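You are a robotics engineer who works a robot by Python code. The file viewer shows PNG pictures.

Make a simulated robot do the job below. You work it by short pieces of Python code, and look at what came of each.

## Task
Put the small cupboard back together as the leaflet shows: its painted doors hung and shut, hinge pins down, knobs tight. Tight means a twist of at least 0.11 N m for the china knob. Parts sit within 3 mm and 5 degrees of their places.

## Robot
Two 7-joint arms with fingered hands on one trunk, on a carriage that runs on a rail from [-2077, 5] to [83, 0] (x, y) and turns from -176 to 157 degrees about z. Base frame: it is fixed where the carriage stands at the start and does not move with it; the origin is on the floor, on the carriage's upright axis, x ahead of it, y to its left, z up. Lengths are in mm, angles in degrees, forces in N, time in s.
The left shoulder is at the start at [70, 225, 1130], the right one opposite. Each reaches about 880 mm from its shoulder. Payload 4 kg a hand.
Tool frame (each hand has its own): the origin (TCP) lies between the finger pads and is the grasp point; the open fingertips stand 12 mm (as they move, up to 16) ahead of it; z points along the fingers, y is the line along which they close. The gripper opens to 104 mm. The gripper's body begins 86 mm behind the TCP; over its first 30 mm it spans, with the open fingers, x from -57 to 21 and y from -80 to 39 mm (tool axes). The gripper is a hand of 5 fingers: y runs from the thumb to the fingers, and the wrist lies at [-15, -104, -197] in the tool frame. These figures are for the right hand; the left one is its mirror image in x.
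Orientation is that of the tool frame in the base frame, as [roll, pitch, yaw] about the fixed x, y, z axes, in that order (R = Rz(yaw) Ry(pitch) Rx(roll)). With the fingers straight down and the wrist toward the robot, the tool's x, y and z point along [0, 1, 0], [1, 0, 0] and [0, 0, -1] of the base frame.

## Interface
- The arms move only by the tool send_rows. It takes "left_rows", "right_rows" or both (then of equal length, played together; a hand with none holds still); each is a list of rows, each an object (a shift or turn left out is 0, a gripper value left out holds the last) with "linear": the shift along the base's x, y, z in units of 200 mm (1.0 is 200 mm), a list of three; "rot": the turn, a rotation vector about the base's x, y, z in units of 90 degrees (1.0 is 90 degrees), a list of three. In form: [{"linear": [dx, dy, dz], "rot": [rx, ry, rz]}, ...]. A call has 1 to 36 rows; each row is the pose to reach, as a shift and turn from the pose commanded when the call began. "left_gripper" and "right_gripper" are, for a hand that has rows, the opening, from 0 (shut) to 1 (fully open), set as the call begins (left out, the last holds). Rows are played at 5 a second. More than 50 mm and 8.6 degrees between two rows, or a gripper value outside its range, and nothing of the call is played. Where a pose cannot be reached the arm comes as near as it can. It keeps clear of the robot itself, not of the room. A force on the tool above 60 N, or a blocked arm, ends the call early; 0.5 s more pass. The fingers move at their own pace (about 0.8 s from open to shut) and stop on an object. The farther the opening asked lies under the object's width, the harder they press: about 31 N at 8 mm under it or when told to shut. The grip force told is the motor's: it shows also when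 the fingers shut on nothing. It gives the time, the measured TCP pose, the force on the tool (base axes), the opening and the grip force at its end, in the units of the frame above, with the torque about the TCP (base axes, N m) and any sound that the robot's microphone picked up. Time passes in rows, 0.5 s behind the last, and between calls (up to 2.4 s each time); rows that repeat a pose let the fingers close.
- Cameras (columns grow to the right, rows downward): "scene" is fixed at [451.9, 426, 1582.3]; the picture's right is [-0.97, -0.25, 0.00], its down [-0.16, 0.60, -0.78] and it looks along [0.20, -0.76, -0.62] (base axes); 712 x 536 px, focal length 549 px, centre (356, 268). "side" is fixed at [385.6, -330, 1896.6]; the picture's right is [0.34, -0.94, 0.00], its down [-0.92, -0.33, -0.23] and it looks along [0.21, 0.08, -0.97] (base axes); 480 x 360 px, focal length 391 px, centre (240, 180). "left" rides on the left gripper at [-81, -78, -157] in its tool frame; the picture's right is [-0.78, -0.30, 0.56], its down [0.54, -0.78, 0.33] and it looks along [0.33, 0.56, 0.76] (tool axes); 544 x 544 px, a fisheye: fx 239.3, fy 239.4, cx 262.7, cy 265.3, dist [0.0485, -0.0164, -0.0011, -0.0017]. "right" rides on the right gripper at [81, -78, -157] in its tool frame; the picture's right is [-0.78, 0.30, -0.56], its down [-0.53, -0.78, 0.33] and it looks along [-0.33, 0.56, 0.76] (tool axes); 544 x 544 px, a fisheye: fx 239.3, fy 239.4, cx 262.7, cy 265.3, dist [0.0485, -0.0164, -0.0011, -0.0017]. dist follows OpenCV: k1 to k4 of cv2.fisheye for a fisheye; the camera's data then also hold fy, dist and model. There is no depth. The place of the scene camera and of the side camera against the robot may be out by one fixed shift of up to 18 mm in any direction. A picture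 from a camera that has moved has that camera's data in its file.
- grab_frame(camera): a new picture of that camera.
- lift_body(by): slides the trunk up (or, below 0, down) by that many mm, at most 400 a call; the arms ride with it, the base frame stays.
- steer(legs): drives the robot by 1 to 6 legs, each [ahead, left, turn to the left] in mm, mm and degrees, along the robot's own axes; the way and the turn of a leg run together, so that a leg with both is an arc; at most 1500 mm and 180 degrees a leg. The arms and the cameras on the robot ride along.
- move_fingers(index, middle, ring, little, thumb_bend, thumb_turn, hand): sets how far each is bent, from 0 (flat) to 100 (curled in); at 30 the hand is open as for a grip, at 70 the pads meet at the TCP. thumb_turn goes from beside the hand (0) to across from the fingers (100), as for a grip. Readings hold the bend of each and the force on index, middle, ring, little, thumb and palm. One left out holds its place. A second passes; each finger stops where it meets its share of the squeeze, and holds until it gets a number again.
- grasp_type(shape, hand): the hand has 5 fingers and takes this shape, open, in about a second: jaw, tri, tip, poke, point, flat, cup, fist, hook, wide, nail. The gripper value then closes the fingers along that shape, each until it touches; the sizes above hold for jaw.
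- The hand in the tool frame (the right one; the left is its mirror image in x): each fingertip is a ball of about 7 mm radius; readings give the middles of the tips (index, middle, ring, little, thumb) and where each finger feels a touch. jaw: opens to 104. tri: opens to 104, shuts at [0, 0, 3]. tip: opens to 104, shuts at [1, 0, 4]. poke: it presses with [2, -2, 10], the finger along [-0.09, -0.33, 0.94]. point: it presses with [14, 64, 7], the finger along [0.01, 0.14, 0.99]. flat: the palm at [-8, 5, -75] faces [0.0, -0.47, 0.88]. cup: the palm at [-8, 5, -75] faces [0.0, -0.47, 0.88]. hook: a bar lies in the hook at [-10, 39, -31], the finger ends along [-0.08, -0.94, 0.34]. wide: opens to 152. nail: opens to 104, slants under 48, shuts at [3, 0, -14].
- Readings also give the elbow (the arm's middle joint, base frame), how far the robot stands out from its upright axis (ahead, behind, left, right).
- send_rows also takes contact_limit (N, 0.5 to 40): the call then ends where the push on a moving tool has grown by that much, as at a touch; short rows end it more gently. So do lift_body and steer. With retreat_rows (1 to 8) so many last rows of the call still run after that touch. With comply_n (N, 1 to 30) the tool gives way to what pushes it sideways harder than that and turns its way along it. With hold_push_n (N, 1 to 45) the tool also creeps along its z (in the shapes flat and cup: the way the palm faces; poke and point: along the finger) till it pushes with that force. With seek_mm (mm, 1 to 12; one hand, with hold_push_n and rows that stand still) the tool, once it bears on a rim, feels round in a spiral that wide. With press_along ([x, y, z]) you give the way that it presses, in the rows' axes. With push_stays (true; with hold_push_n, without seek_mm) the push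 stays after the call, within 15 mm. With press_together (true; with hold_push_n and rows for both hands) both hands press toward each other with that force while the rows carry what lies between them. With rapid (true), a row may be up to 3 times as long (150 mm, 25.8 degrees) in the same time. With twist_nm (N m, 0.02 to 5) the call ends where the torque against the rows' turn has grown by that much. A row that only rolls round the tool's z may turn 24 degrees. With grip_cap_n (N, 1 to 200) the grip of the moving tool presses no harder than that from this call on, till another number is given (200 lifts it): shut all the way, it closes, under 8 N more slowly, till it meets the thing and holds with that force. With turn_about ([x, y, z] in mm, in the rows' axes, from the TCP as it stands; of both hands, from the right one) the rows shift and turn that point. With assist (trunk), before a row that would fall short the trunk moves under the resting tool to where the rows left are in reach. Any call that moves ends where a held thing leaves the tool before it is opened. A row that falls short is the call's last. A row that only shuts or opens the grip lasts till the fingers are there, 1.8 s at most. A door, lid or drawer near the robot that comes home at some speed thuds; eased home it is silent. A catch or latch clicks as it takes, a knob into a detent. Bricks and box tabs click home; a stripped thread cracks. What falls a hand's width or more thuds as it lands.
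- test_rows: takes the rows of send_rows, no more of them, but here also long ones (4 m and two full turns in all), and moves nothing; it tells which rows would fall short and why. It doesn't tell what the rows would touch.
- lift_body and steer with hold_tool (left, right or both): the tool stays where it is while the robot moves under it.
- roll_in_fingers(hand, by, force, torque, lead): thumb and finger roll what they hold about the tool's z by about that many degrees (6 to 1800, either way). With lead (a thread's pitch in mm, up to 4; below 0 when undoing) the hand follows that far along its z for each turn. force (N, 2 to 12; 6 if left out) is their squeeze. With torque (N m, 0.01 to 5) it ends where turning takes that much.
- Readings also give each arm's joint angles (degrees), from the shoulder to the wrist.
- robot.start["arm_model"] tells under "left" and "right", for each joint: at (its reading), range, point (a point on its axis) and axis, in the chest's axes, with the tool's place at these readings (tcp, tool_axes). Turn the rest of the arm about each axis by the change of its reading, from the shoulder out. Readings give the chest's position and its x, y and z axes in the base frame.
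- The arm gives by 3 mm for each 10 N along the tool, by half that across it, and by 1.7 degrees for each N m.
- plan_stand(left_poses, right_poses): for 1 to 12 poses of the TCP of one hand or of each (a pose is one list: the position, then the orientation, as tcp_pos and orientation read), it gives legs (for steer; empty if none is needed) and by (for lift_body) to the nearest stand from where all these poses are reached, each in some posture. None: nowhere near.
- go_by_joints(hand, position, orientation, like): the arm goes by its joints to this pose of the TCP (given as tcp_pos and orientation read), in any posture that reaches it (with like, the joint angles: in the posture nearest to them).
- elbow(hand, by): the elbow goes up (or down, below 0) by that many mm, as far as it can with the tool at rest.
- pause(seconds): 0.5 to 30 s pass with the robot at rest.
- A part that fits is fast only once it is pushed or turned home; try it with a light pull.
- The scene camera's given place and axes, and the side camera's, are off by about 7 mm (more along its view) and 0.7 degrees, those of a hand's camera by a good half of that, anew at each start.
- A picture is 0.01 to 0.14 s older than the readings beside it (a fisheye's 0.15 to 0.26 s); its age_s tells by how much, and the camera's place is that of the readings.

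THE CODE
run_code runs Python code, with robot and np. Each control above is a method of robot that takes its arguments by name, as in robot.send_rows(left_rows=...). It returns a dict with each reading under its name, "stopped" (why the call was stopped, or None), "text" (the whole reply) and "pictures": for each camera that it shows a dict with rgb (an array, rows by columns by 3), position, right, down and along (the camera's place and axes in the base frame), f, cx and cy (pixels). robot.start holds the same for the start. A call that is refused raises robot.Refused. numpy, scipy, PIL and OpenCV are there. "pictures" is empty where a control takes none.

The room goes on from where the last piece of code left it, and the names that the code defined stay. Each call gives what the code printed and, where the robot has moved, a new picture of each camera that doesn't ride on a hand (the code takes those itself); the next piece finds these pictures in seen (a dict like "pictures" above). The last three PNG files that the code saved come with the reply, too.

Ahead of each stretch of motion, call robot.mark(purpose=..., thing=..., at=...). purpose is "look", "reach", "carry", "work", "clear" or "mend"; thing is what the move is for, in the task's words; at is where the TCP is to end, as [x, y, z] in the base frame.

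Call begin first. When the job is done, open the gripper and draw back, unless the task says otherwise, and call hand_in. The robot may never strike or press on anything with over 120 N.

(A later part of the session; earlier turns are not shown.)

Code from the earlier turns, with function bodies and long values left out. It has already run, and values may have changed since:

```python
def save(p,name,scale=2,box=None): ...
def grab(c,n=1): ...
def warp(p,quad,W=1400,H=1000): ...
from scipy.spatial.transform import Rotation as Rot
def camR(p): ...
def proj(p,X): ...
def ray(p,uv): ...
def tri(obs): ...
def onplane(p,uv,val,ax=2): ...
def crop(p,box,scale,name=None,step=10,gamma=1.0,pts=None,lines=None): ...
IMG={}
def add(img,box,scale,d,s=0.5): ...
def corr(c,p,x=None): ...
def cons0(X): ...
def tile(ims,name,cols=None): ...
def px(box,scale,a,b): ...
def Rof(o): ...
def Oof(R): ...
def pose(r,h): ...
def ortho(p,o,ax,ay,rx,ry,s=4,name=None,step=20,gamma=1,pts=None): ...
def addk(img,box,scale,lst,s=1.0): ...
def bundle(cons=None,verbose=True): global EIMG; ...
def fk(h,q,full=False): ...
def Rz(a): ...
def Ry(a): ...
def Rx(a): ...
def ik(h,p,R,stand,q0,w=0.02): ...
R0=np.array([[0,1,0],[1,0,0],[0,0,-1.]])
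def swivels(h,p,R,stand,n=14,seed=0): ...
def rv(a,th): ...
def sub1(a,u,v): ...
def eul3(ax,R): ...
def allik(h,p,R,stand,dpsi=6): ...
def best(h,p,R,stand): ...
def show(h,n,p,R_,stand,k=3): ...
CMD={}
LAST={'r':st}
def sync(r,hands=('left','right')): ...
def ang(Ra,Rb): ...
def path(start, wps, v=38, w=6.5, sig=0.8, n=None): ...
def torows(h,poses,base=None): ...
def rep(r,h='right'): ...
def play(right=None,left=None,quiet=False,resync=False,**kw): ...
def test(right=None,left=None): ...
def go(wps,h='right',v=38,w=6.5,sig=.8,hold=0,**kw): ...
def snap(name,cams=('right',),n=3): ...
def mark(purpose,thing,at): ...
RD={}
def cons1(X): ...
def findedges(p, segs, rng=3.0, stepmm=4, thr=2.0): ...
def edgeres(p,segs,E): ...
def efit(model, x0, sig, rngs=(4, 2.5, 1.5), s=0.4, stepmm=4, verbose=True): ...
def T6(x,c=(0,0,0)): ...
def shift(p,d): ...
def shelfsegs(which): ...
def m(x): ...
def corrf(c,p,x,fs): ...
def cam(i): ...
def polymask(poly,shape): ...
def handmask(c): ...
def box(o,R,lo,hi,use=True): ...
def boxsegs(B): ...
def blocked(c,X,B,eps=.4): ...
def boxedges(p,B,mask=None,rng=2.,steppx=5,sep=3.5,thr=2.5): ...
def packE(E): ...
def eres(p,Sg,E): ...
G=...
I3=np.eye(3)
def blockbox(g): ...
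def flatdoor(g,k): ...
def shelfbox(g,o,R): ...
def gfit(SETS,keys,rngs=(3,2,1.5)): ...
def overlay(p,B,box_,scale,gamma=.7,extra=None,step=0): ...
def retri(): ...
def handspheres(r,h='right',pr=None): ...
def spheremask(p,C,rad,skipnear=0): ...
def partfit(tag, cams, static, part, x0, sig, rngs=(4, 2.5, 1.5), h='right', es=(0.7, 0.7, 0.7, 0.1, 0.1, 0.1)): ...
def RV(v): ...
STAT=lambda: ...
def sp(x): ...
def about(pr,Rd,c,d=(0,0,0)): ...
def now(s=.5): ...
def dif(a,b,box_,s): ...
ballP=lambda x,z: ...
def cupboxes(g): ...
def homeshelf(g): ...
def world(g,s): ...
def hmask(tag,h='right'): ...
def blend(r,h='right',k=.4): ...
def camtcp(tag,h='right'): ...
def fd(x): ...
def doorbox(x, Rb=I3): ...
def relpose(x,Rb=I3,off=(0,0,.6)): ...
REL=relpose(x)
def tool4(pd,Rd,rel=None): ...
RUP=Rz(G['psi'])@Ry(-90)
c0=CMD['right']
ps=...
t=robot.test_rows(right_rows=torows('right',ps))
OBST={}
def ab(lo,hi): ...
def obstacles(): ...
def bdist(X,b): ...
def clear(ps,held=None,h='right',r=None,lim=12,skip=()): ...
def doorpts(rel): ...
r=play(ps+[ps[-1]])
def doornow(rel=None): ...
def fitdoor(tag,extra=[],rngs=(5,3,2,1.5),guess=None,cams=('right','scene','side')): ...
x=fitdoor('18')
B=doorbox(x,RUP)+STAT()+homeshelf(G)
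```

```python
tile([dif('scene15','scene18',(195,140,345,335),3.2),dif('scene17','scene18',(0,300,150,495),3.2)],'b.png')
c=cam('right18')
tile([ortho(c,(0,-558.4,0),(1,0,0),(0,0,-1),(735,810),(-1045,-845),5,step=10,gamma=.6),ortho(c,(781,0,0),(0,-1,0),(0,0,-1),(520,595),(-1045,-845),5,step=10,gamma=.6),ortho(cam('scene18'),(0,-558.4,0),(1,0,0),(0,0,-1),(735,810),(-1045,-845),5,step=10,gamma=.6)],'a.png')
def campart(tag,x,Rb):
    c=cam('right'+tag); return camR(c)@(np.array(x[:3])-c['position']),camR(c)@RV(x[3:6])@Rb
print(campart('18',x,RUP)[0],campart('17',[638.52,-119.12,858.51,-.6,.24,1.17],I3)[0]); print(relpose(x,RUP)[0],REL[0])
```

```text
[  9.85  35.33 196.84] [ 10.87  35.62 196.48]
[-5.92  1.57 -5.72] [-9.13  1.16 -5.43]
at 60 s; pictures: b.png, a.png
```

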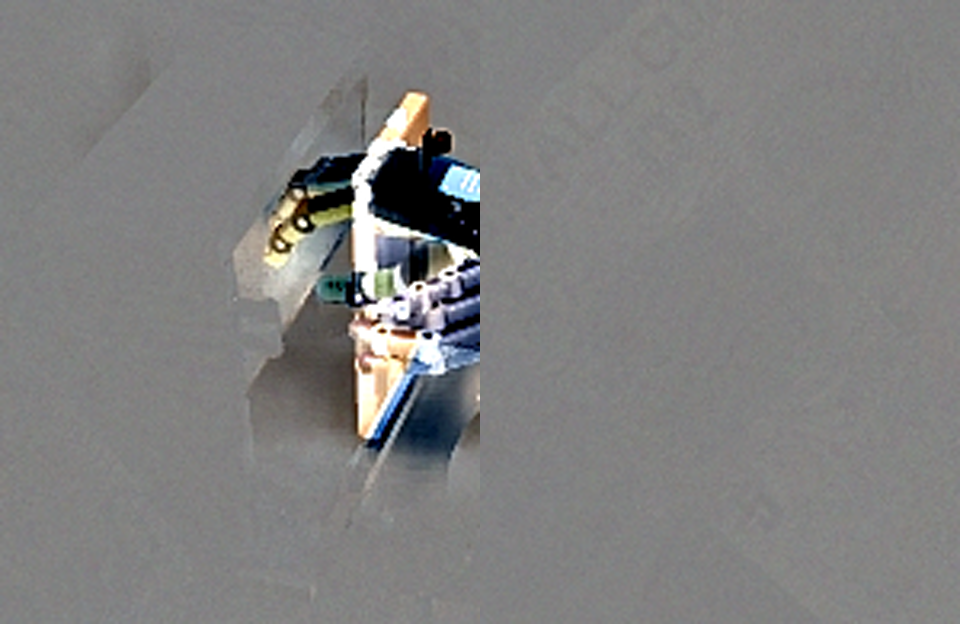

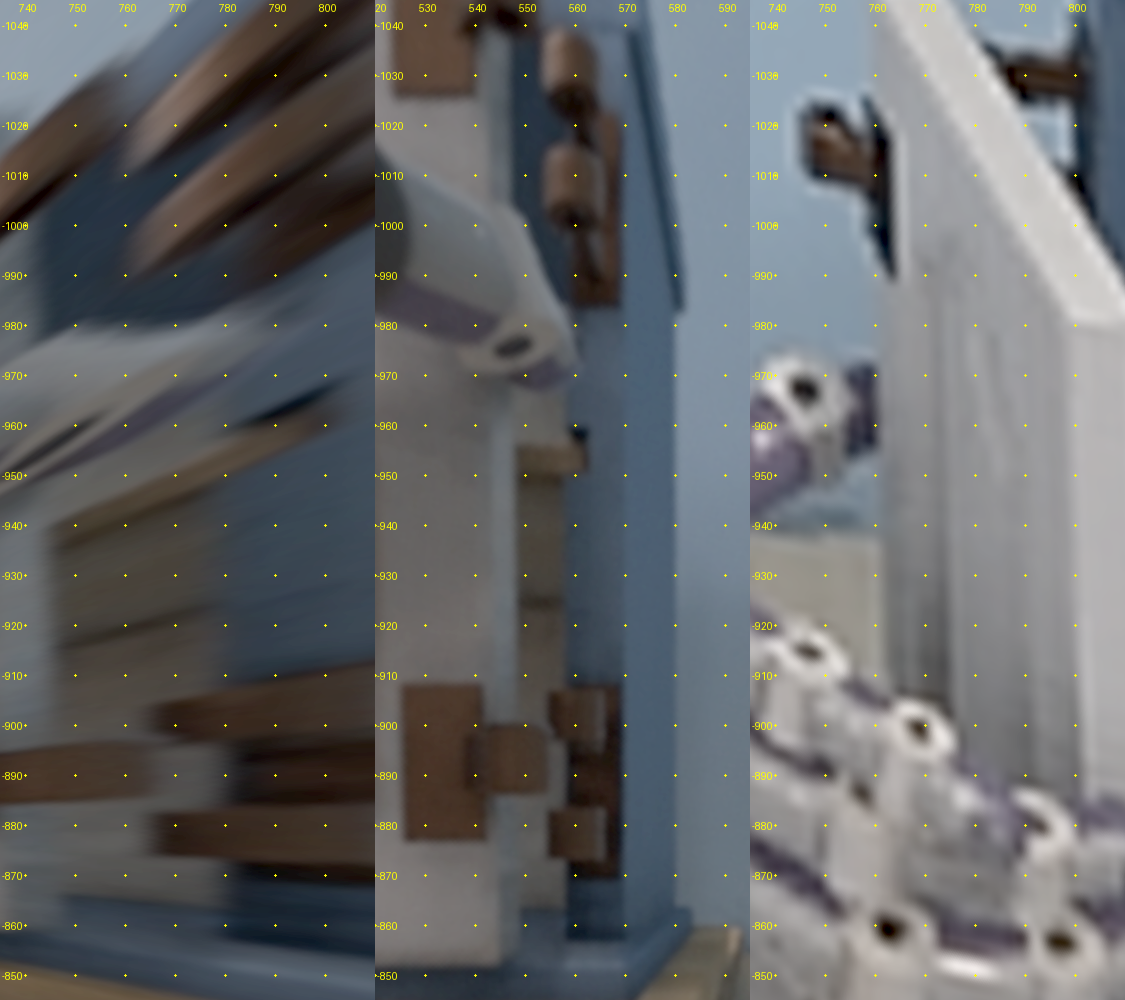

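```python
REL=relpose(x,RUP,off=(0,0,0))
ps=path(CMD['right'],[tool4((766,-496.3,954.5),RUP)+(4,1),tool4((782,-496.6,954.4),RUP)+(5,),tool4((788,-499.6,954.3),RUP)+(3,)],sig=.4)
r=play(ps+[ps[-1]],contact_limit=2.5)
snap('19',('right','scene','side')); RD['19']=r
x=fitdoor('19')
c=cam('right19')
def hingeviews(tag,y,name='a.png',extra=True):
    c=cam('right'+tag); ims=[ortho(c,(781,0,0),(0,-1,0),(0,0,-1),(-y-20,-y+15),(-z-22,-z+22),12,step=5,gamma=.5) for z in (1018,890)]
    s=cam('scene'+tag); ims+=[ortho(s,(0,y,0),(1,0,0),(0,0,-1),(765,800),(-z-22,-z+22),12,step=5,gamma=.6) for z in (1018,890)]
    tile(ims,name)
hingeviews('19',-560)
```

```text
t=61.9 right stopped: None tcp [ 793.7 -502.4  949.1] cmd [ 793.7 -502.   948. ] rot err [-0.1 -0.2  0. ] F [-0.1, 0.3, -3.1] M [-0.01, -0.01, -0.02] w 117.1 gf 11.9
   q [16.7, 48.0, 30.5, 61.9, 106.6, -70.5, -170.1] elbow [329.8, -444.2, 927.3] ff [0.0, 4.9, 7.0, 0.0, 12.4, 0.0] tips [[5.6, 71.4, -4.5], [-11.5, 58.3, 1.5], [-27.7, 55.4, -1.4], [-42.4, 66.7, -26.6], [-10.5, -61.2, -0.9]]
    right_touch: [-, [-10.3, 54.8, 2.2], [-27.0, 52.0, -1.0], -, [-11.1, -55.3, -7.4]] | right joints allow a turn about the tool's z of: [200.0, -10.0]
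  right19 part 41 mad 0.15 static 282 mad 0.21
  scene19 part 62 mad 0.38 static 240 mad 0.30
  side19 part 16 mad 0.15 static 73 mad 0.10
  x [ 787.65 -498.95  953.02    0.3    -0.51    0.51] sd [0.31 0.22 0.46 0.16 0.15 0.32] cam [-1.29 -1.75 -1.78 -0.12  0.06 -0.24]
at 62 s; pictures: scene, side, a.png
```

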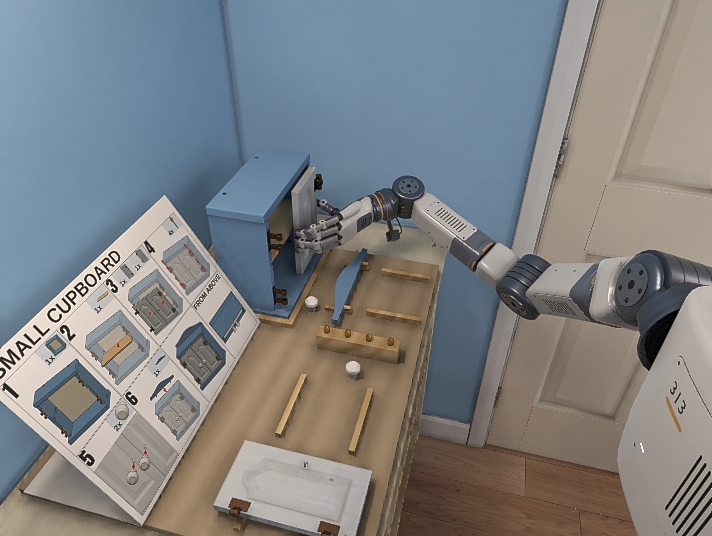

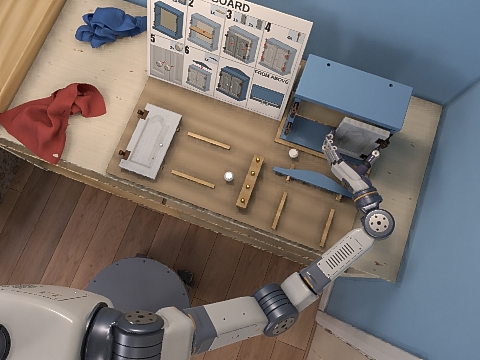

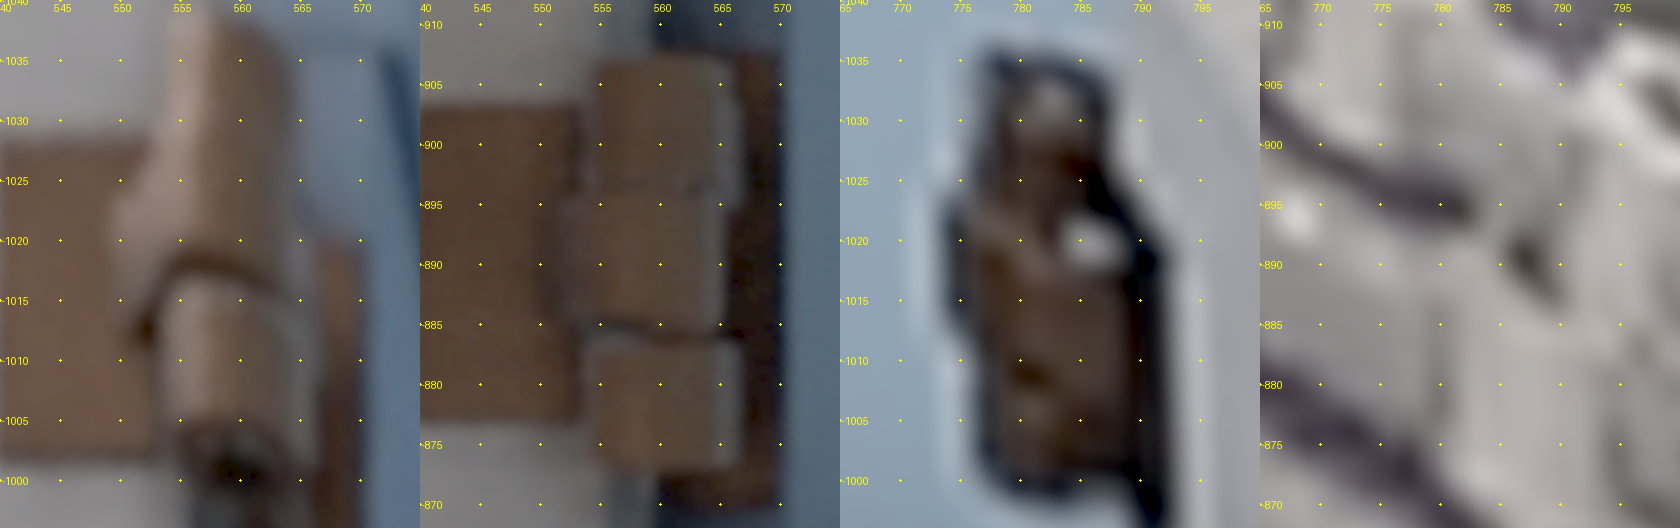

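```python
r0=now(1.0); F0=np.array(r0['right_ft_force']); print(F0,r0['right_moment'])
a=about(CMD['right'],RV([-.2,.5,-.5]),(781,-559.7,954),(1.7,-.9,0))
ps=[a,a]+[(a[0]+[0,0,-.5*k],a[1]) for k in range(1,7)]
r=play(ps+[ps[-1]]*2,contact_limit=2.0)
r=now(1.0); rep(r)
snap('20',('right','scene','side')); RD['20']=r
x=fitdoor('20'); hingeviews('20',-560)
```

```text
[-0.6  0.6 -1.8] [0.02, -0.01, -0.08]
t=63.8 right stopped: stopped in row 2 (right hand): the force on the tool changed by as much as was asked; the commanded pose now lies on the row's line, as far along as the tool got tcp [ 793.9 -502.6  949. ] cmd [ 793.9 -502.6  949. ] rot err [0. 0. 0.] F [-0.3, 0.4, -2.1] M [-0.01, -0.05, -0.03] w 117.5 gf 12.0
   q [16.7, 48.1, 30.4, 62.1, 106.4, -70.3, -169.8] elbow [329.9, -443.2, 925.5] ff [0.0, 4.7, 6.8, 0.0, 12.2, 0.1] tips [[5.6, 71.4, -4.5], [-11.5, 58.3, 1.5], [-27.7, 55.4, -1.4], [-42.4, 66.7, -26.6], [-10.5, -61.2, -0.9]]
    right_touch: [-, [-9.8, 55.4, 2.0], [-26.9, 52.2, -1.1], -, [-10.8, -55.2, -7.4]] | right joints allow a turn about the tool's z of: [200.0, -10.0] | stopped in row 2 (right hand): the force on the tool changed by as much as was asked; the commanded pose now lies on the row's line, as far along as the tool got
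t=64.8 right stopped: None tcp [ 794.  -502.6  949. ] cmd [ 793.9 -502.6  949. ] rot err [0. 0. 0.] F [-0.9, 0.2, -1.8] M [0.01, -0.04, -0.03] w 117.5 gf 11.5
   q [16.7, 48.1, 30.4, 62.0, 106.5, -70.3, -169.8] elbow [329.9, -443.2, 925.5] ff [0.0, 4.7, 6.9, 0.1, 12.4, 0.0] tips [[5.6, 71.4, -4.5], [-11.5, 58.3, 1.5], [-27.7, 55.4, -1.4], [-42.4, 66.7, -26.6], [-10.5, -61.2, -0.9]]
    right_touch: [-, [-10.2, 55.0, 1.5], [-27.4, 52.5, -1.4], -, [-11.0, -54.6, -5.3]]
  right20 part 51 mad 0.18 static 286 mad 0.21
  scene20 part 56 mad 0.34 static 240 mad 0.20
  side20 part 16 mad 0.08 static 73 mad 0.10
  x [ 788.13 -500.09  951.03    0.35   -0.22    0.25] sd [0.39 0.19 1.05 0.17 0.19 0.33] cam [-0.7  -0.93 -0.3  -0.19  0.19 -0.18]
at 65 s; pictures: scene, side, a.png
```

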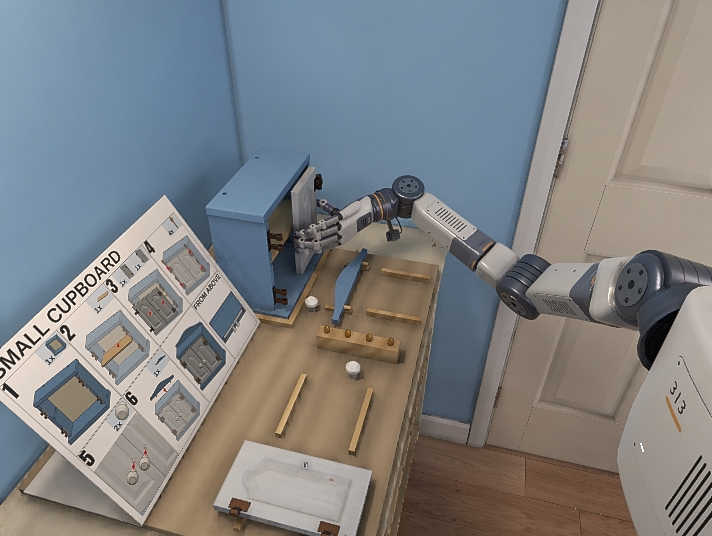

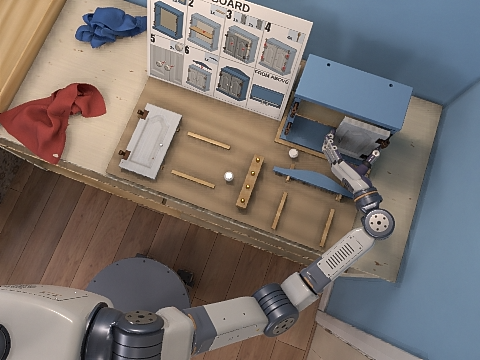

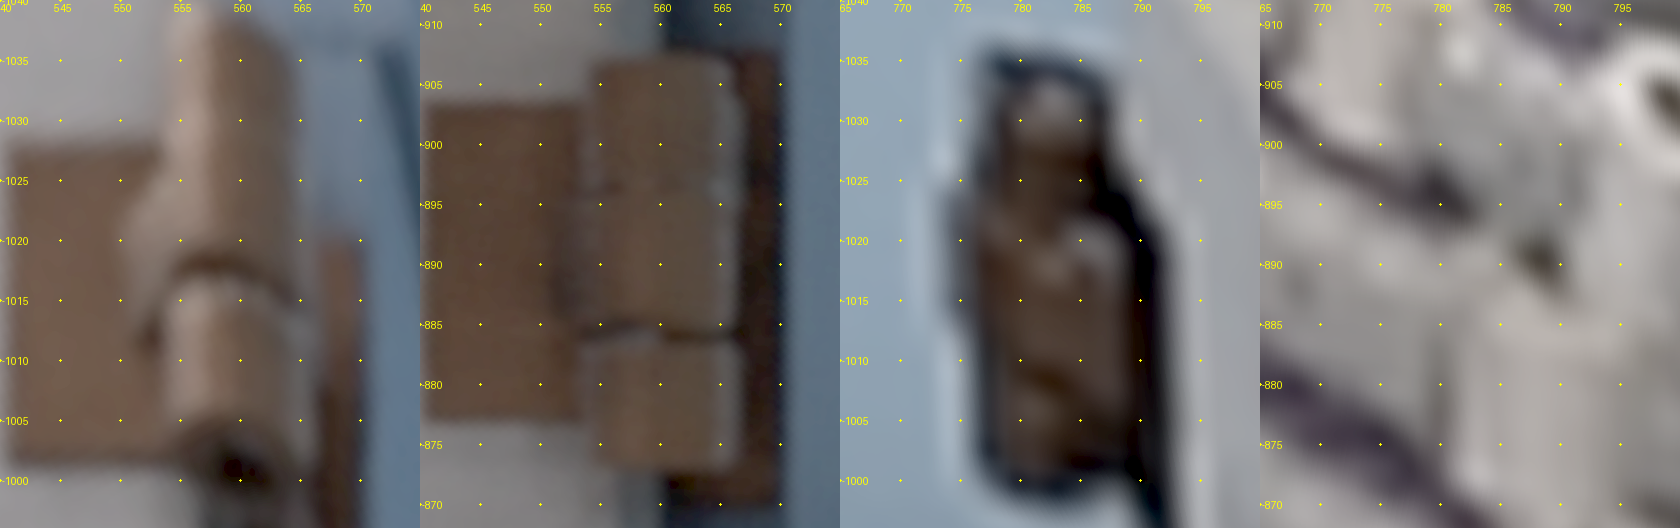

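```python
a=about(CMD['right'],RV([0,.35,0]),(781,-559.7,954),(1.4,0,0))
ps=[a,a]+[(a[0]+[0,0,-.6*k],a[1]) for k in range(1,4)]
r=play(ps+[ps[-1]]*4)
snap('21',('right','scene','side')); RD['21']=r
x=fitdoor('21'); hingeviews('21',-560)
```

```text
t=66.6 right stopped: None tcp [ 795.5 -501.6  947.5] cmd [ 795.3 -502.6  947.1] rot err [-0.2 -0.3 -0.1] F [-4.1, -0.5, -1.8] M [0.07, -0.1, -0.19] w 117.8 gf 12.3
   q [17.0, 48.2, 30.1, 61.6, 106.3, -70.4, -169.8] elbow [333.6, -443.2, 926.0] ff [0.1, 4.6, 6.8, 0.0, 14.4, 0.0] tips [[5.6, 71.4, -4.5], [-12.1, 59.1, 1.1], [-27.7, 55.4, -1.4], [-42.4, 66.7, -26.6], [-10.5, -61.2, -0.9]]
    right_touch: [-, [-11.2, 54.4, 2.2], [-26.9, 52.5, -1.3], -, [-11.5, -57.1, -5.4]] | right joints allow a turn about the tool's z of: [200.0, -10.0]
  right21 part 52 mad 0.13 static 264 mad 0.18
  scene21 part 60 mad 0.32 static 241 mad 0.30
  side21 part 22 mad 0.05 static 73 mad 0.10
  x [ 788.37 -500.62  951.45    0.15   -0.54   -0.07] sd [0.34 0.18 0.91 0.13 0.12 0.27] cam [-0.69 -0.1  -1.67 -0.21  0.15 -0.26]
at 67 s; pictures: scene, side, a.png
```

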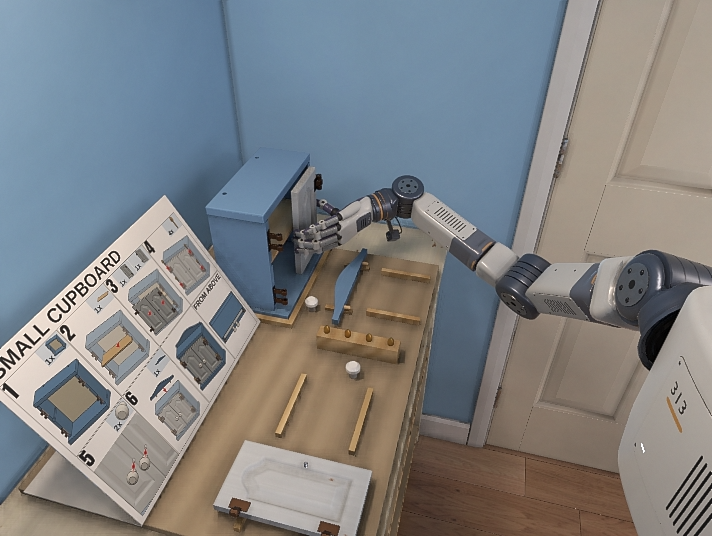

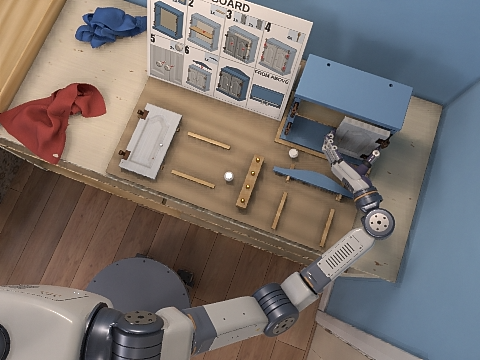

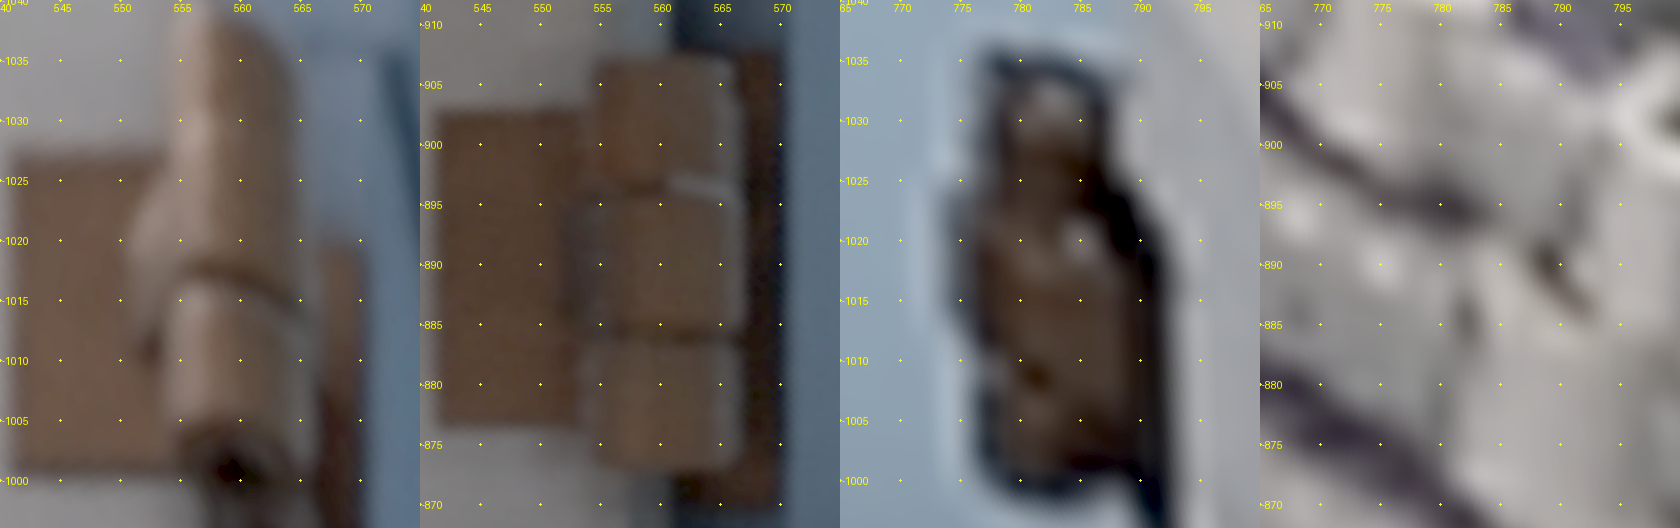

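```python
c0=CMD['right']
ps=[(c0[0]+[-1.0,0,-.3],c0[1]),(c0[0]+[-1.0,0,-1.0],c0[1])]
r=play(ps+[ps[-1]]*5)
```

```text
t=68.1 right stopped: None tcp [ 793.5 -502.1  946.9] cmd [ 794.3 -502.6  946.1] rot err [-0.1 -0.1  0.3] F [-0.4, -1.1, 1.2] M [0.06, -0.01, -0.04] w 117.8 gf 10.9
   q [16.9, 48.2, 30.1, 61.6, 106.4, -70.6, -169.9] elbow [333.6, -443.2, 926.0] ff [0.0, 4.4, 6.5, 0.0, 12.8, 0.1] tips [[5.6, 71.4, -4.5], [-12.1, 59.1, 1.1], [-28.1, 54.7, -1.0], [-42.4, 66.7, -26.6], [-12.2, -61.1, -0.2]]
    right_touch: [-, [-11.7, 53.6, 1.9], [-28.1, 50.6, -1.8], -, [-11.1, -56.1, -6.6]] | right joints allow a turn about the tool's z of: [200.0, -10.0]
at 68 s; pictures: scene, side
```

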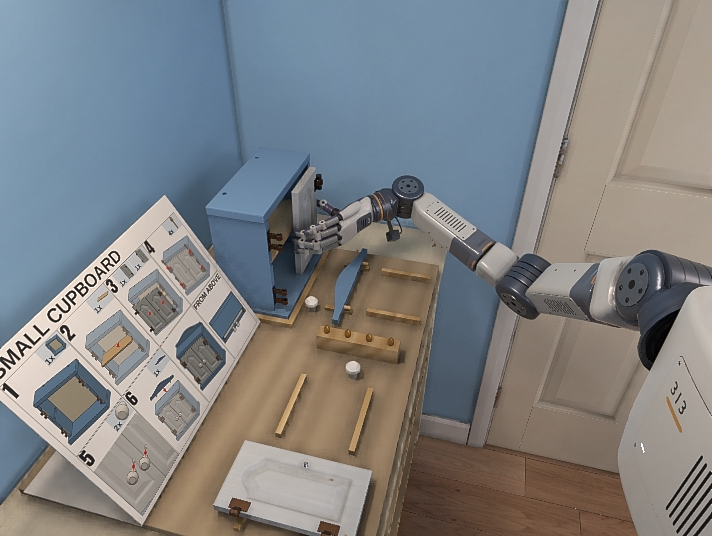

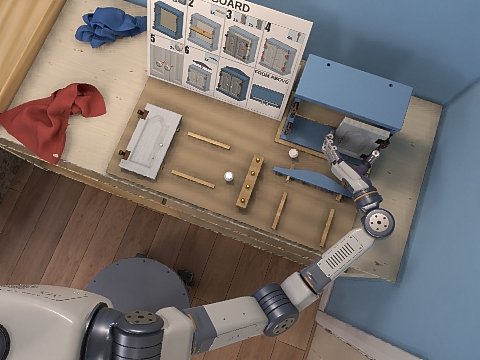

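```python
mark('clear','right door',CMD['right'][0])
r=robot.move_fingers(little=42,hand='right'); print(r['right_fingertips'],r['right_finger forces'])
r=robot.move_fingers(thumb_bend=0,hand='right'); rep(r); print(r['right_bend'])
snap('22',('right','scene','side')); RD['22']=r
x=fitdoor('22'); hingeviews('22',-560)
```

```text
[[5.6, 71.4, -4.5], [-12.1, 59.1, 1.1], [-27.5, 55.6, -0.8], [-43.2, 51.4, -17.0], [-11.0, -61.0, -1.1]] [0.1, 5.5, 8.2, 0.0, 16.2, 0.1]
t=70.4 right stopped: None tcp [ 794.8 -501.4  945.8] cmd [ 794.3 -502.6  946.1] rot err [-0.3  0.   0.3] F [0.8, 0.5, 1.0] M [0.0, 0.01, -0.02] w 133.5 gf 0.2
   q [17.1, 48.2, 30.0, 61.4, 106.3, -70.7, -170.0] elbow [331.2, -439.6, 924.0] ff [0.0, 0.1, 0.3, 0.1, 0.1, 0.0] tips [[5.6, 71.4, -4.5], [-12.1, 59.1, 1.1], [-29.4, 55.5, -0.7], [-43.1, 41.8, -12.8], [-13.8, -76.7, -8.9]]
    right_touch: [-, -, [-28.0, 49.3, -0.7], -, -]
[23.0, 30.0, 33.0, 44.0, 0.0, 100.0]
  right22 part 70 mad 0.18 static 252 mad 0.20
  scene22 part 47 mad 0.82 static 230 mad 0.30
  side22 part 23 mad 0.24 static 73 mad 0.10
  x [ 787.48 -501.38  956.85    0.08   -0.39   -0.15] sd [0.32 0.18 0.14 0.17 0.18 0.28] cam [-2.36 -1.14 -1.02 -0.11  0.12 -0.26]
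at 70 s; pictures: scene, side, a.png
```

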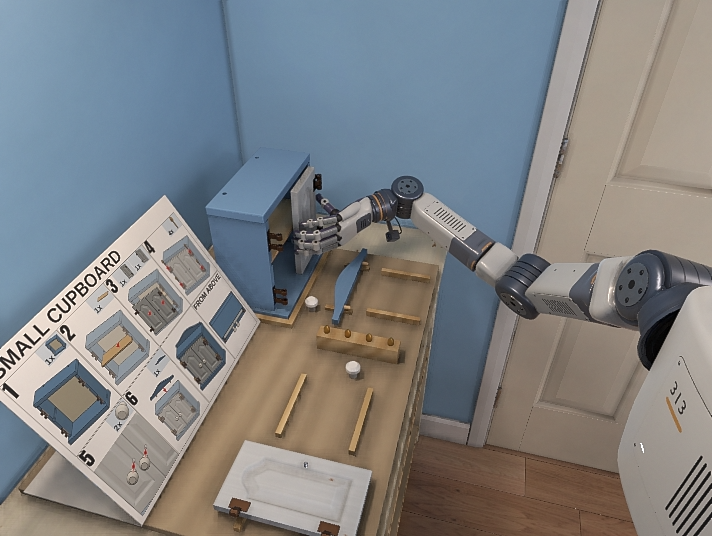

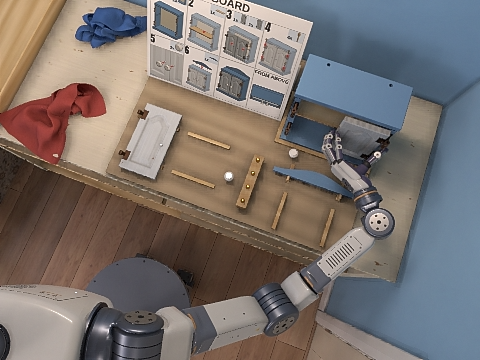

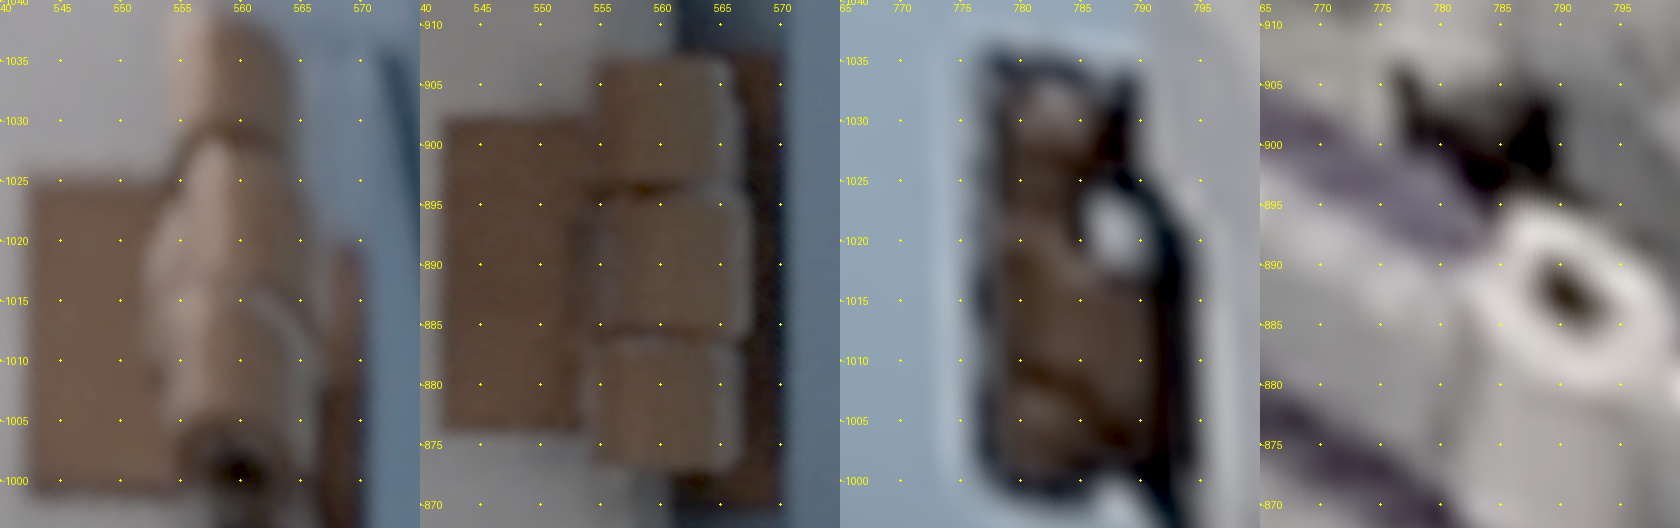

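```python
r=robot.move_fingers(middle=22,ring=22,hand='right'); print(r['right_fingertips'],r['right_finger forces'])
c0=CMD['right']
mark('clear','right door',c0[0]+[-50,0,12])
r=go([(c0[0]+[-14,0,0],None,6),(c0[0]+[-50,3,12],None,16)])
snap('23',('right','scene','side')); RD['23']=r
x=fitdoor('23',guess=(np.array([789.5,-500.7,953.2]),RUP),rngs=(3,2,1.5)); hingeviews('23',-560)
B=doorbox(x,RUP)+STAT()+homeshelf(G)
tile([overlay(cam('right23'),B,(40,130,400,480),2.2),overlay(cam('scene23'),B,(245,150,355,325),4.5)],'b.png')
```

```text
[[5.6, 71.4, -4.5], [-10.6, 72.0, 1.0], [-30.7, 70.8, -5.3], [-41.6, 41.5, -11.7], [-13.8, -76.7, -8.9]] [0.0, 0.0, 0.1, 0.1, 0.0, 0.0]
t=73.2 right stopped: None tcp [ 745.2 -498.2  956.3] cmd [ 744.3 -499.6  958.1] rot err [-0.3 -0.   0.4] F [0.2, 0.2, 0.2] M [0.02, 0.05, 0.0] w 133.6 gf 0.1
   q [4.9, 46.2, 39.8, 74.5, 107.0, -71.1, -164.1] elbow [287.7, -445.2, 904.0] ff [0.0, 0.1, 0.1, 0.0, 0.0, 0.1] tips [[5.6, 71.4, -4.5], [-10.6, 72.0, 1.0], [-28.6, 70.6, -3.9], [-41.6, 41.5, -11.7], [-9.5, -76.6, -8.2]]
    right joints allow a turn about the tool's z of: [200.0, -30.0]
  right23 part 41 mad 0.11 static 248 mad 0.20
  scene23 part 70 mad 0.34 static 230 mad 0.30
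  side23 part 26 mad 0.10 static 73 mad 0.10
  x [ 788.61 -500.56  952.73    0.37   -0.49   -0.08] sd [0.16 0.25 0.24 0.19 0.11 0.23] cam [-0.56  1.85 -0.78 -0.05  0.33 -0.18]
at 73 s; pictures: scene, side, a.png, b.png
```

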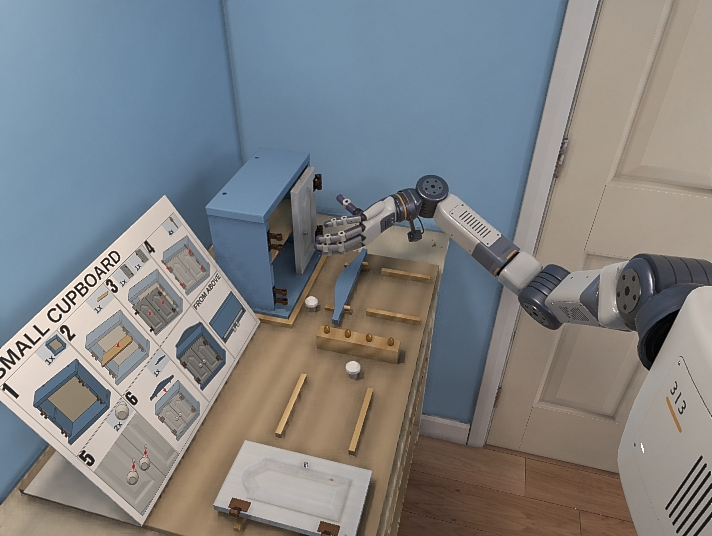

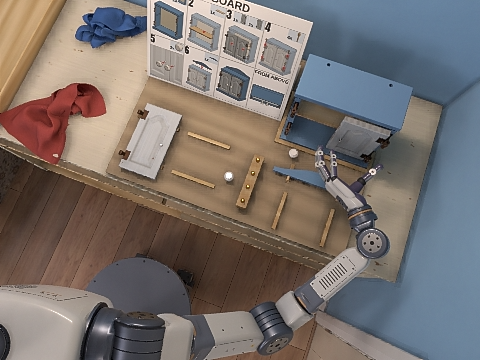

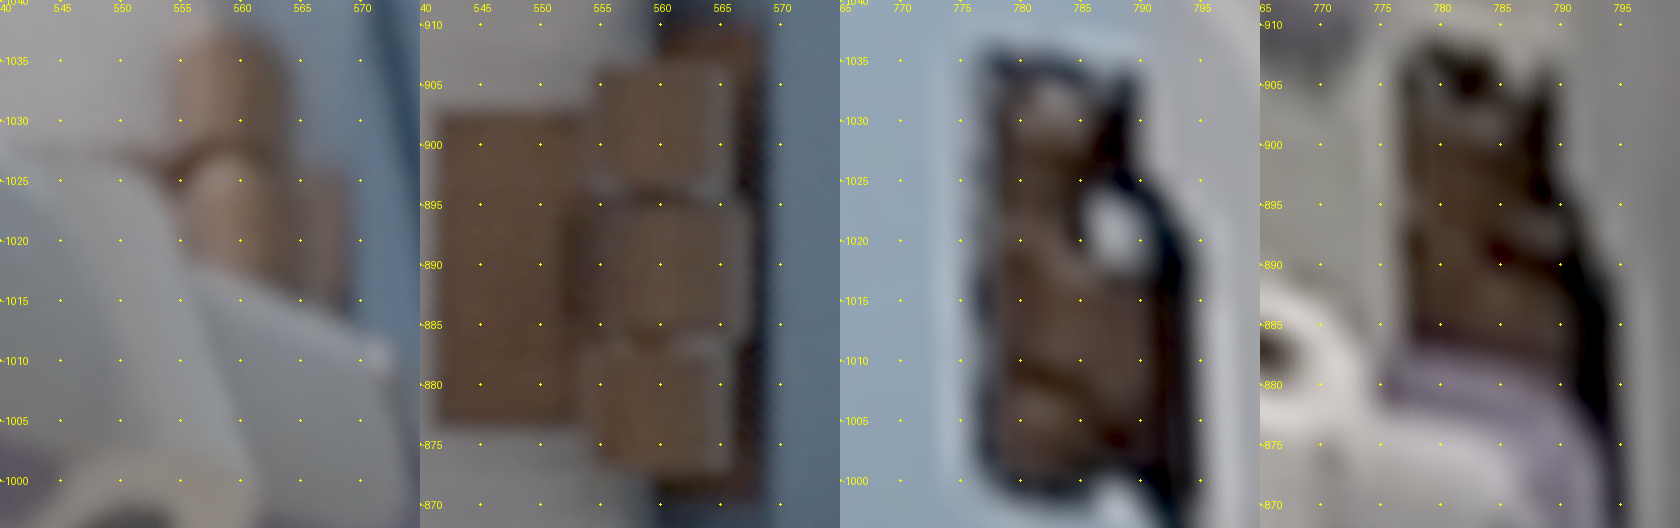

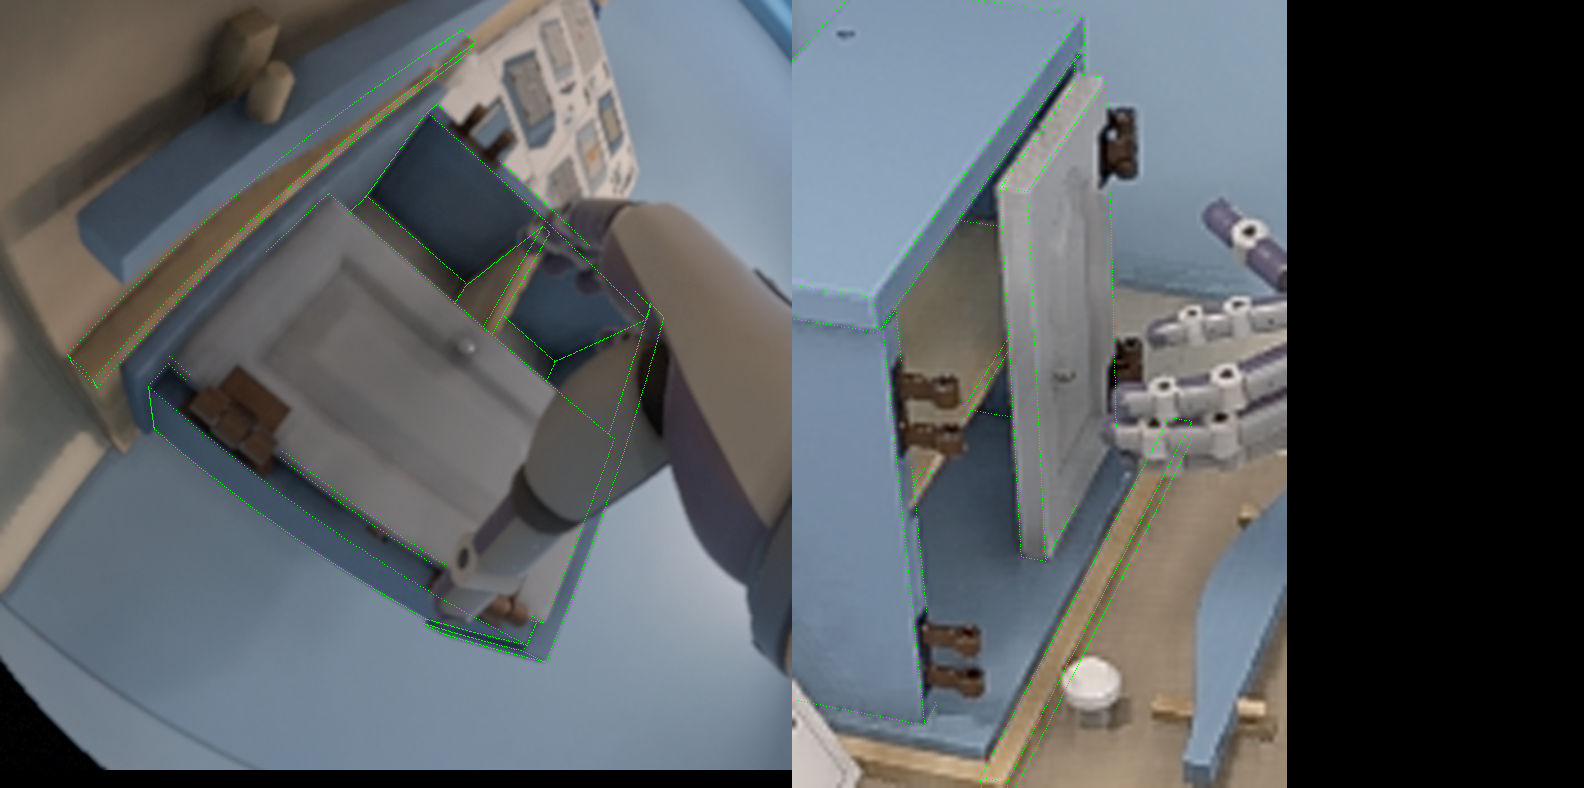

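```python
blend(RD['23'],k=.4)
XR=np.array([789.2,-500.6,952.8,.3,0,-.1]); OBST['rd']=doorbox(XR,RUP)[0]
RLp=Ry(8)@Rz(98)@Ry(-1)@R0
tips=np.array([[-11.5,58.3,1.5],[-27.7,55.4,-1.4],[-10.8,-60,-.5]])@RLp.T; print(tips)
pk=np.array([G['ldx']-(tips[0,0]+tips[1,0])/4-tips[2,0]/2,G['ldy']-2,857.3-4.1-tips[:2,2].mean()]); print(pk,'depths',857.3-pk[2]-tips[:,2])
ps=path(CMD['right'],[((705,-470,985),None,22),((655,-290,990),Ry(-55)@RLp),((635,-60,945),Ry(-8)@RLp),((pk[0],pk[1]-8,915),RLp,28),(pk+[0,0,16],RLp,15)],v=40,w=7.5)
OBST.pop('ld'); clear(ps)
t=robot.test_rows(right_rows=torows('right',ps)); print(t['text'].split('\n')[0])
if 'every row is in reach' in t['text']:
    mark('reach','left door',pk)
    r=play(ps,right_gripper=0.84); blend(r,k=.3)
    snap('24',('right','scene')); RD['24']=r
    x=partfit('24',('right','scene'),STAT(),fd,[G['ldx'],G['ldy'],0],[.3,.3,.2],es=(1.5,1.5,1.5,.2,.2,.2))
    print('tcp in map',camtcp('24')+cam('right24')['position']-corr('right',IMG['right24'][1])['position'],'cmd',CMD['right'][0])
```

```text
[[  3.17  59.35  -0.93]
 [ 19.86  58.68  -0.4 ]
 [ 18.78 -57.91  -3.19]]
[622.94  19.01 853.87] depths [4.37 3.83 6.63]
23 rows; near: {}
every row is in reach
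t=78.3 right stopped: None tcp [622.2  19.9 869.3] cmd [622.9  19.  869.9] rot err [ 0.1 -0.1  0.2] F [-0.4, -0.7, 0.0] M [-0.01, 0.0, 0.01] w 128.0 gf 0.1
   q [51.9, 29.9, -42.7, 88.7, 87.2, -87.2, -39.9] elbow [471.8, -310.7, 956.1] ff [0.1, 0.0, 0.0, 0.1, 0.0, 0.1] tips [[5.6, 71.4, -4.5], [-11.3, 70.8, -3.6], [-27.8, 70.5, -6.9], [-42.7, 68.0, -27.5], [0.2, -70.8, -5.8]]
    right joints allow a turn about the tool's z of: [200.0, -130.0]
  right24 part 102 mad 0.10 static 0 mad 0.00
  scene24 part 73 mad 0.03 static 164 mad 0.20
  x [638.06  21.02  -0.1 ] sd [0.15 0.11 0.09] cam [-0.54  0.24 -0.25 -0.12 -0.03  0.07]
tcp in map [621.71  19.51 868.81] cmd [622.72  19.27 869.7 ]
at 78 s; pictures: scene, side
```

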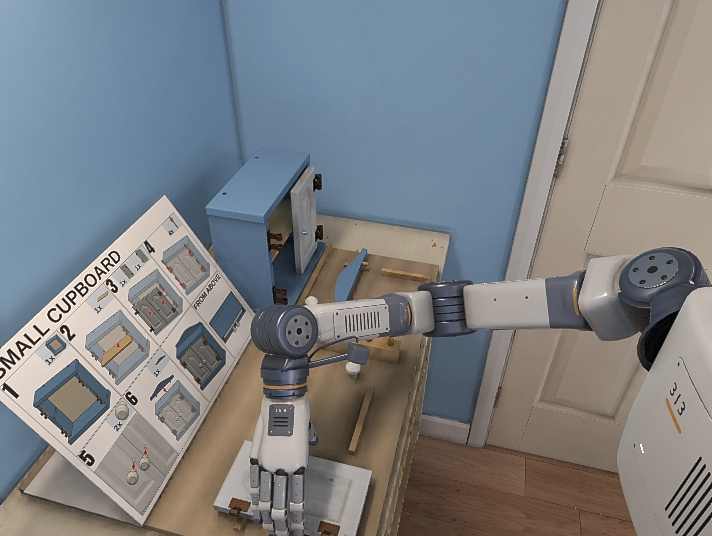

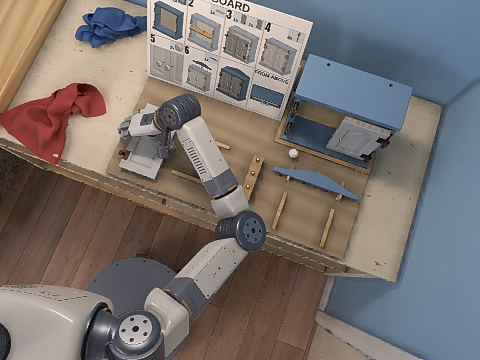

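```python
pk=np.array([623.5,19.5,854.2])
r=go([(pk,RLp)],v=5,sig=0,contact_limit=4,quiet=True)
if not r['stopped']:
    r=robot.move_fingers(middle=40,ring=42,thumb_bend=50,hand='right'); rep(r); print(r['right_bend'])
    mark('carry','left door',[785,-390,945])
    c0=CMD['right']
    r=go([(c0[0]+[0,0,4],None,3),(c0[0]+[0,0,14],None,6)],hold=2)
    snap('25',('right','scene','side')); RD['25']=r
    x=partfit('25',('right','scene','side'),STAT(),doorbox,[G['ldx'],G['ldy']+1,G['zd']+14,0,0,0],[3,4,2,2,2,3],rngs=(7,4,2,1.5))
    REL=relpose(x,off=(-.7,0,-.5)); print(REL)
    tp=(np.array(r['right_fingertips'])-REL[0])@REL[1]; print('tips in door frame',tp)
    overlay(cam('right25'),doorbox(x),(90,140,390,460),2).save('a.png')
else: rep(r)
```

```text
t=80.9 right stopped: None tcp [622.8  20.  854.3] cmd [623.5  19.5 854.2] rot err [ 0.4 -0.3  0.2] F [-0.5, 1.4, 1.8] M [0.19, 0.04, 0.09] w 117.7 gf 10.8
   q [50.5, 29.9, -42.9, 88.0, 86.6, -86.0, -41.5] elbow [466.8, -310.4, 950.9] ff [0.1, 4.4, 6.5, 0.0, 10.4, 0.0] tips [[5.6, 71.4, -4.5], [-11.0, 59.3, 0.3], [-29.5, 55.3, -2.1], [-42.7, 68.0, -27.5], [-11.6, -61.2, -0.9]]
    right_touch: [-, [-10.4, 54.4, 1.1], [-28.2, 51.5, -1.9], -, [-10.7, -54.0, -11.0]]
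[24.0, 31.0, 33.0, 15.0, 15.0, 100.0]
t=82.4 right stopped: None tcp [623.6  19.5 867.6] cmd [623.5  19.5 868.2] rot err [ 0.2 -0.2  0.1] F [0.4, -0.8, -2.9] M [0.02, 0.06, 0.02] w 118.3 gf 11.1
   q [51.8, 29.9, -42.6, 88.5, 87.1, -87.2, -40.1] elbow [473.1, -307.9, 953.1] ff [0.0, 4.7, 6.6, 0.0, 11.1, 0.1] tips [[5.6, 71.4, -4.5], [-11.7, 59.1, 1.8], [-29.5, 55.3, -2.1], [-42.7, 68.0, -27.5], [-8.7, -61.6, -1.0]]
    right_touch: [-, [-10.6, 54.2, 0.9], [-27.8, 51.5, -1.5], -, [-9.5, -54.9, -9.9]] | right joints allow a turn about the tool's z of: [200.0, -130.0]
  right25 part 139 mad 0.09 static 0 mad 0.00
  scene25 part 83 mad 0.07 static 162 mad 0.20
  side25 part 14 mad 0.25 static 71 mad 0.10
  x [640.01  20.86 871.36  -0.49  -0.07   0.52] sd [0.3  0.29 0.54 0.18 0.16 0.08] cam [-0.91  0.28  1.34 -0.    0.02  0.01]
(array([-16.56,  -0.85,  -6.03]), array([[-0.98, -0.13,  0.14],
       [-0.13,  0.99,  0.05],
       [-0.14,  0.03, -0.99]]))
tips in door frame [[-31.1   68.72   4.81]
 [-13.46  58.98  -4.37]
 [  5.05  57.45  -3.13]
 [ 20.03  71.08  20.75]
 [ -0.77 -61.1   -6.65]]
at 82 s; pictures: scene, side, a.png
```

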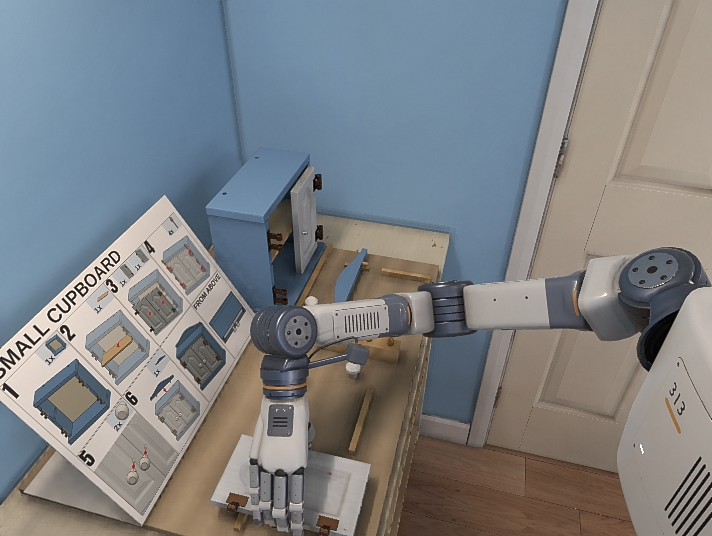

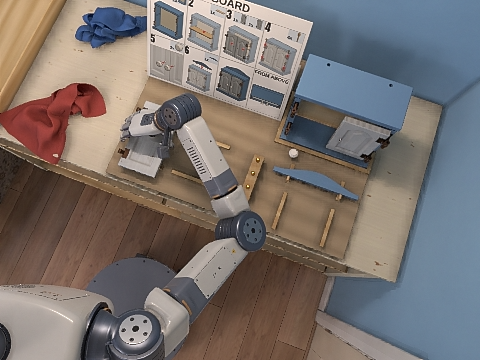

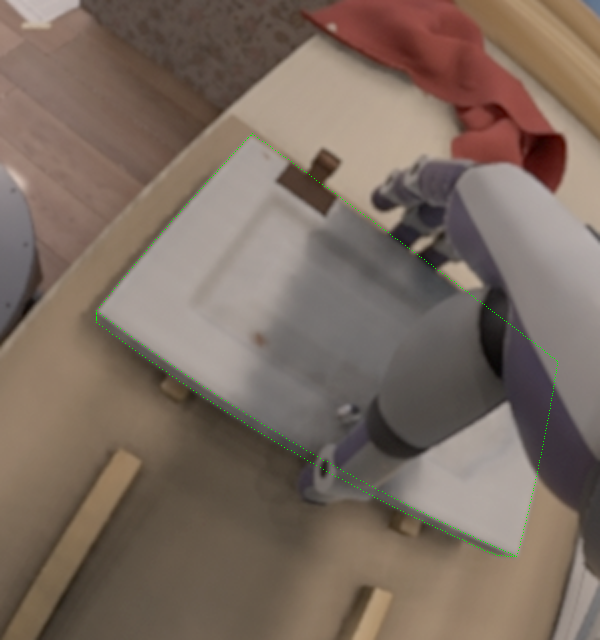

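```python
HL=np.array([781,-329.4,0]); AJ=-10.5; RAJ=Rz(AJ)@RUP
dL=HL+Rz(AJ)@[7.7,-60,0]+[0,0,954.3]; print(dL)
REL0=REL; REL=(REL[0]+[2,0,0],REL[1])   # as with the first door, it sits about 2 mm lower once upright
ps=path(CMD['right'],[tool4((640,5,935),Ry(-12))+(22,),tool4((650,-170,1000),Ry(-62)),tool4((680,-340,995),RAJ),tool4((715,dL[1]-3,985),RAJ)+(18,),tool4(dL+[-27,-3,8],RAJ)+(10,)],v=32,w=6)
clear(ps,doorpts(REL))
t=robot.test_rows(right_rows=torows('right',ps+[tool4(dL,RAJ)])); print(t['text'].split('\n')[0])
```

```text
[ 777.64 -389.8   954.3 ]
27 rows; near: {('held', 'pins'): (11.4, 17, 12), ('held', 'kB'): (-1.0, 26, 8), ('held', 'cup3'): (9.1, 26, 13), ('held', 'cup8'): (7.8, 26, 27), ('held', 'cup9'): (7.8, 26, 209)}
every row is in reach
at 82 s; pictures: scene, side
```

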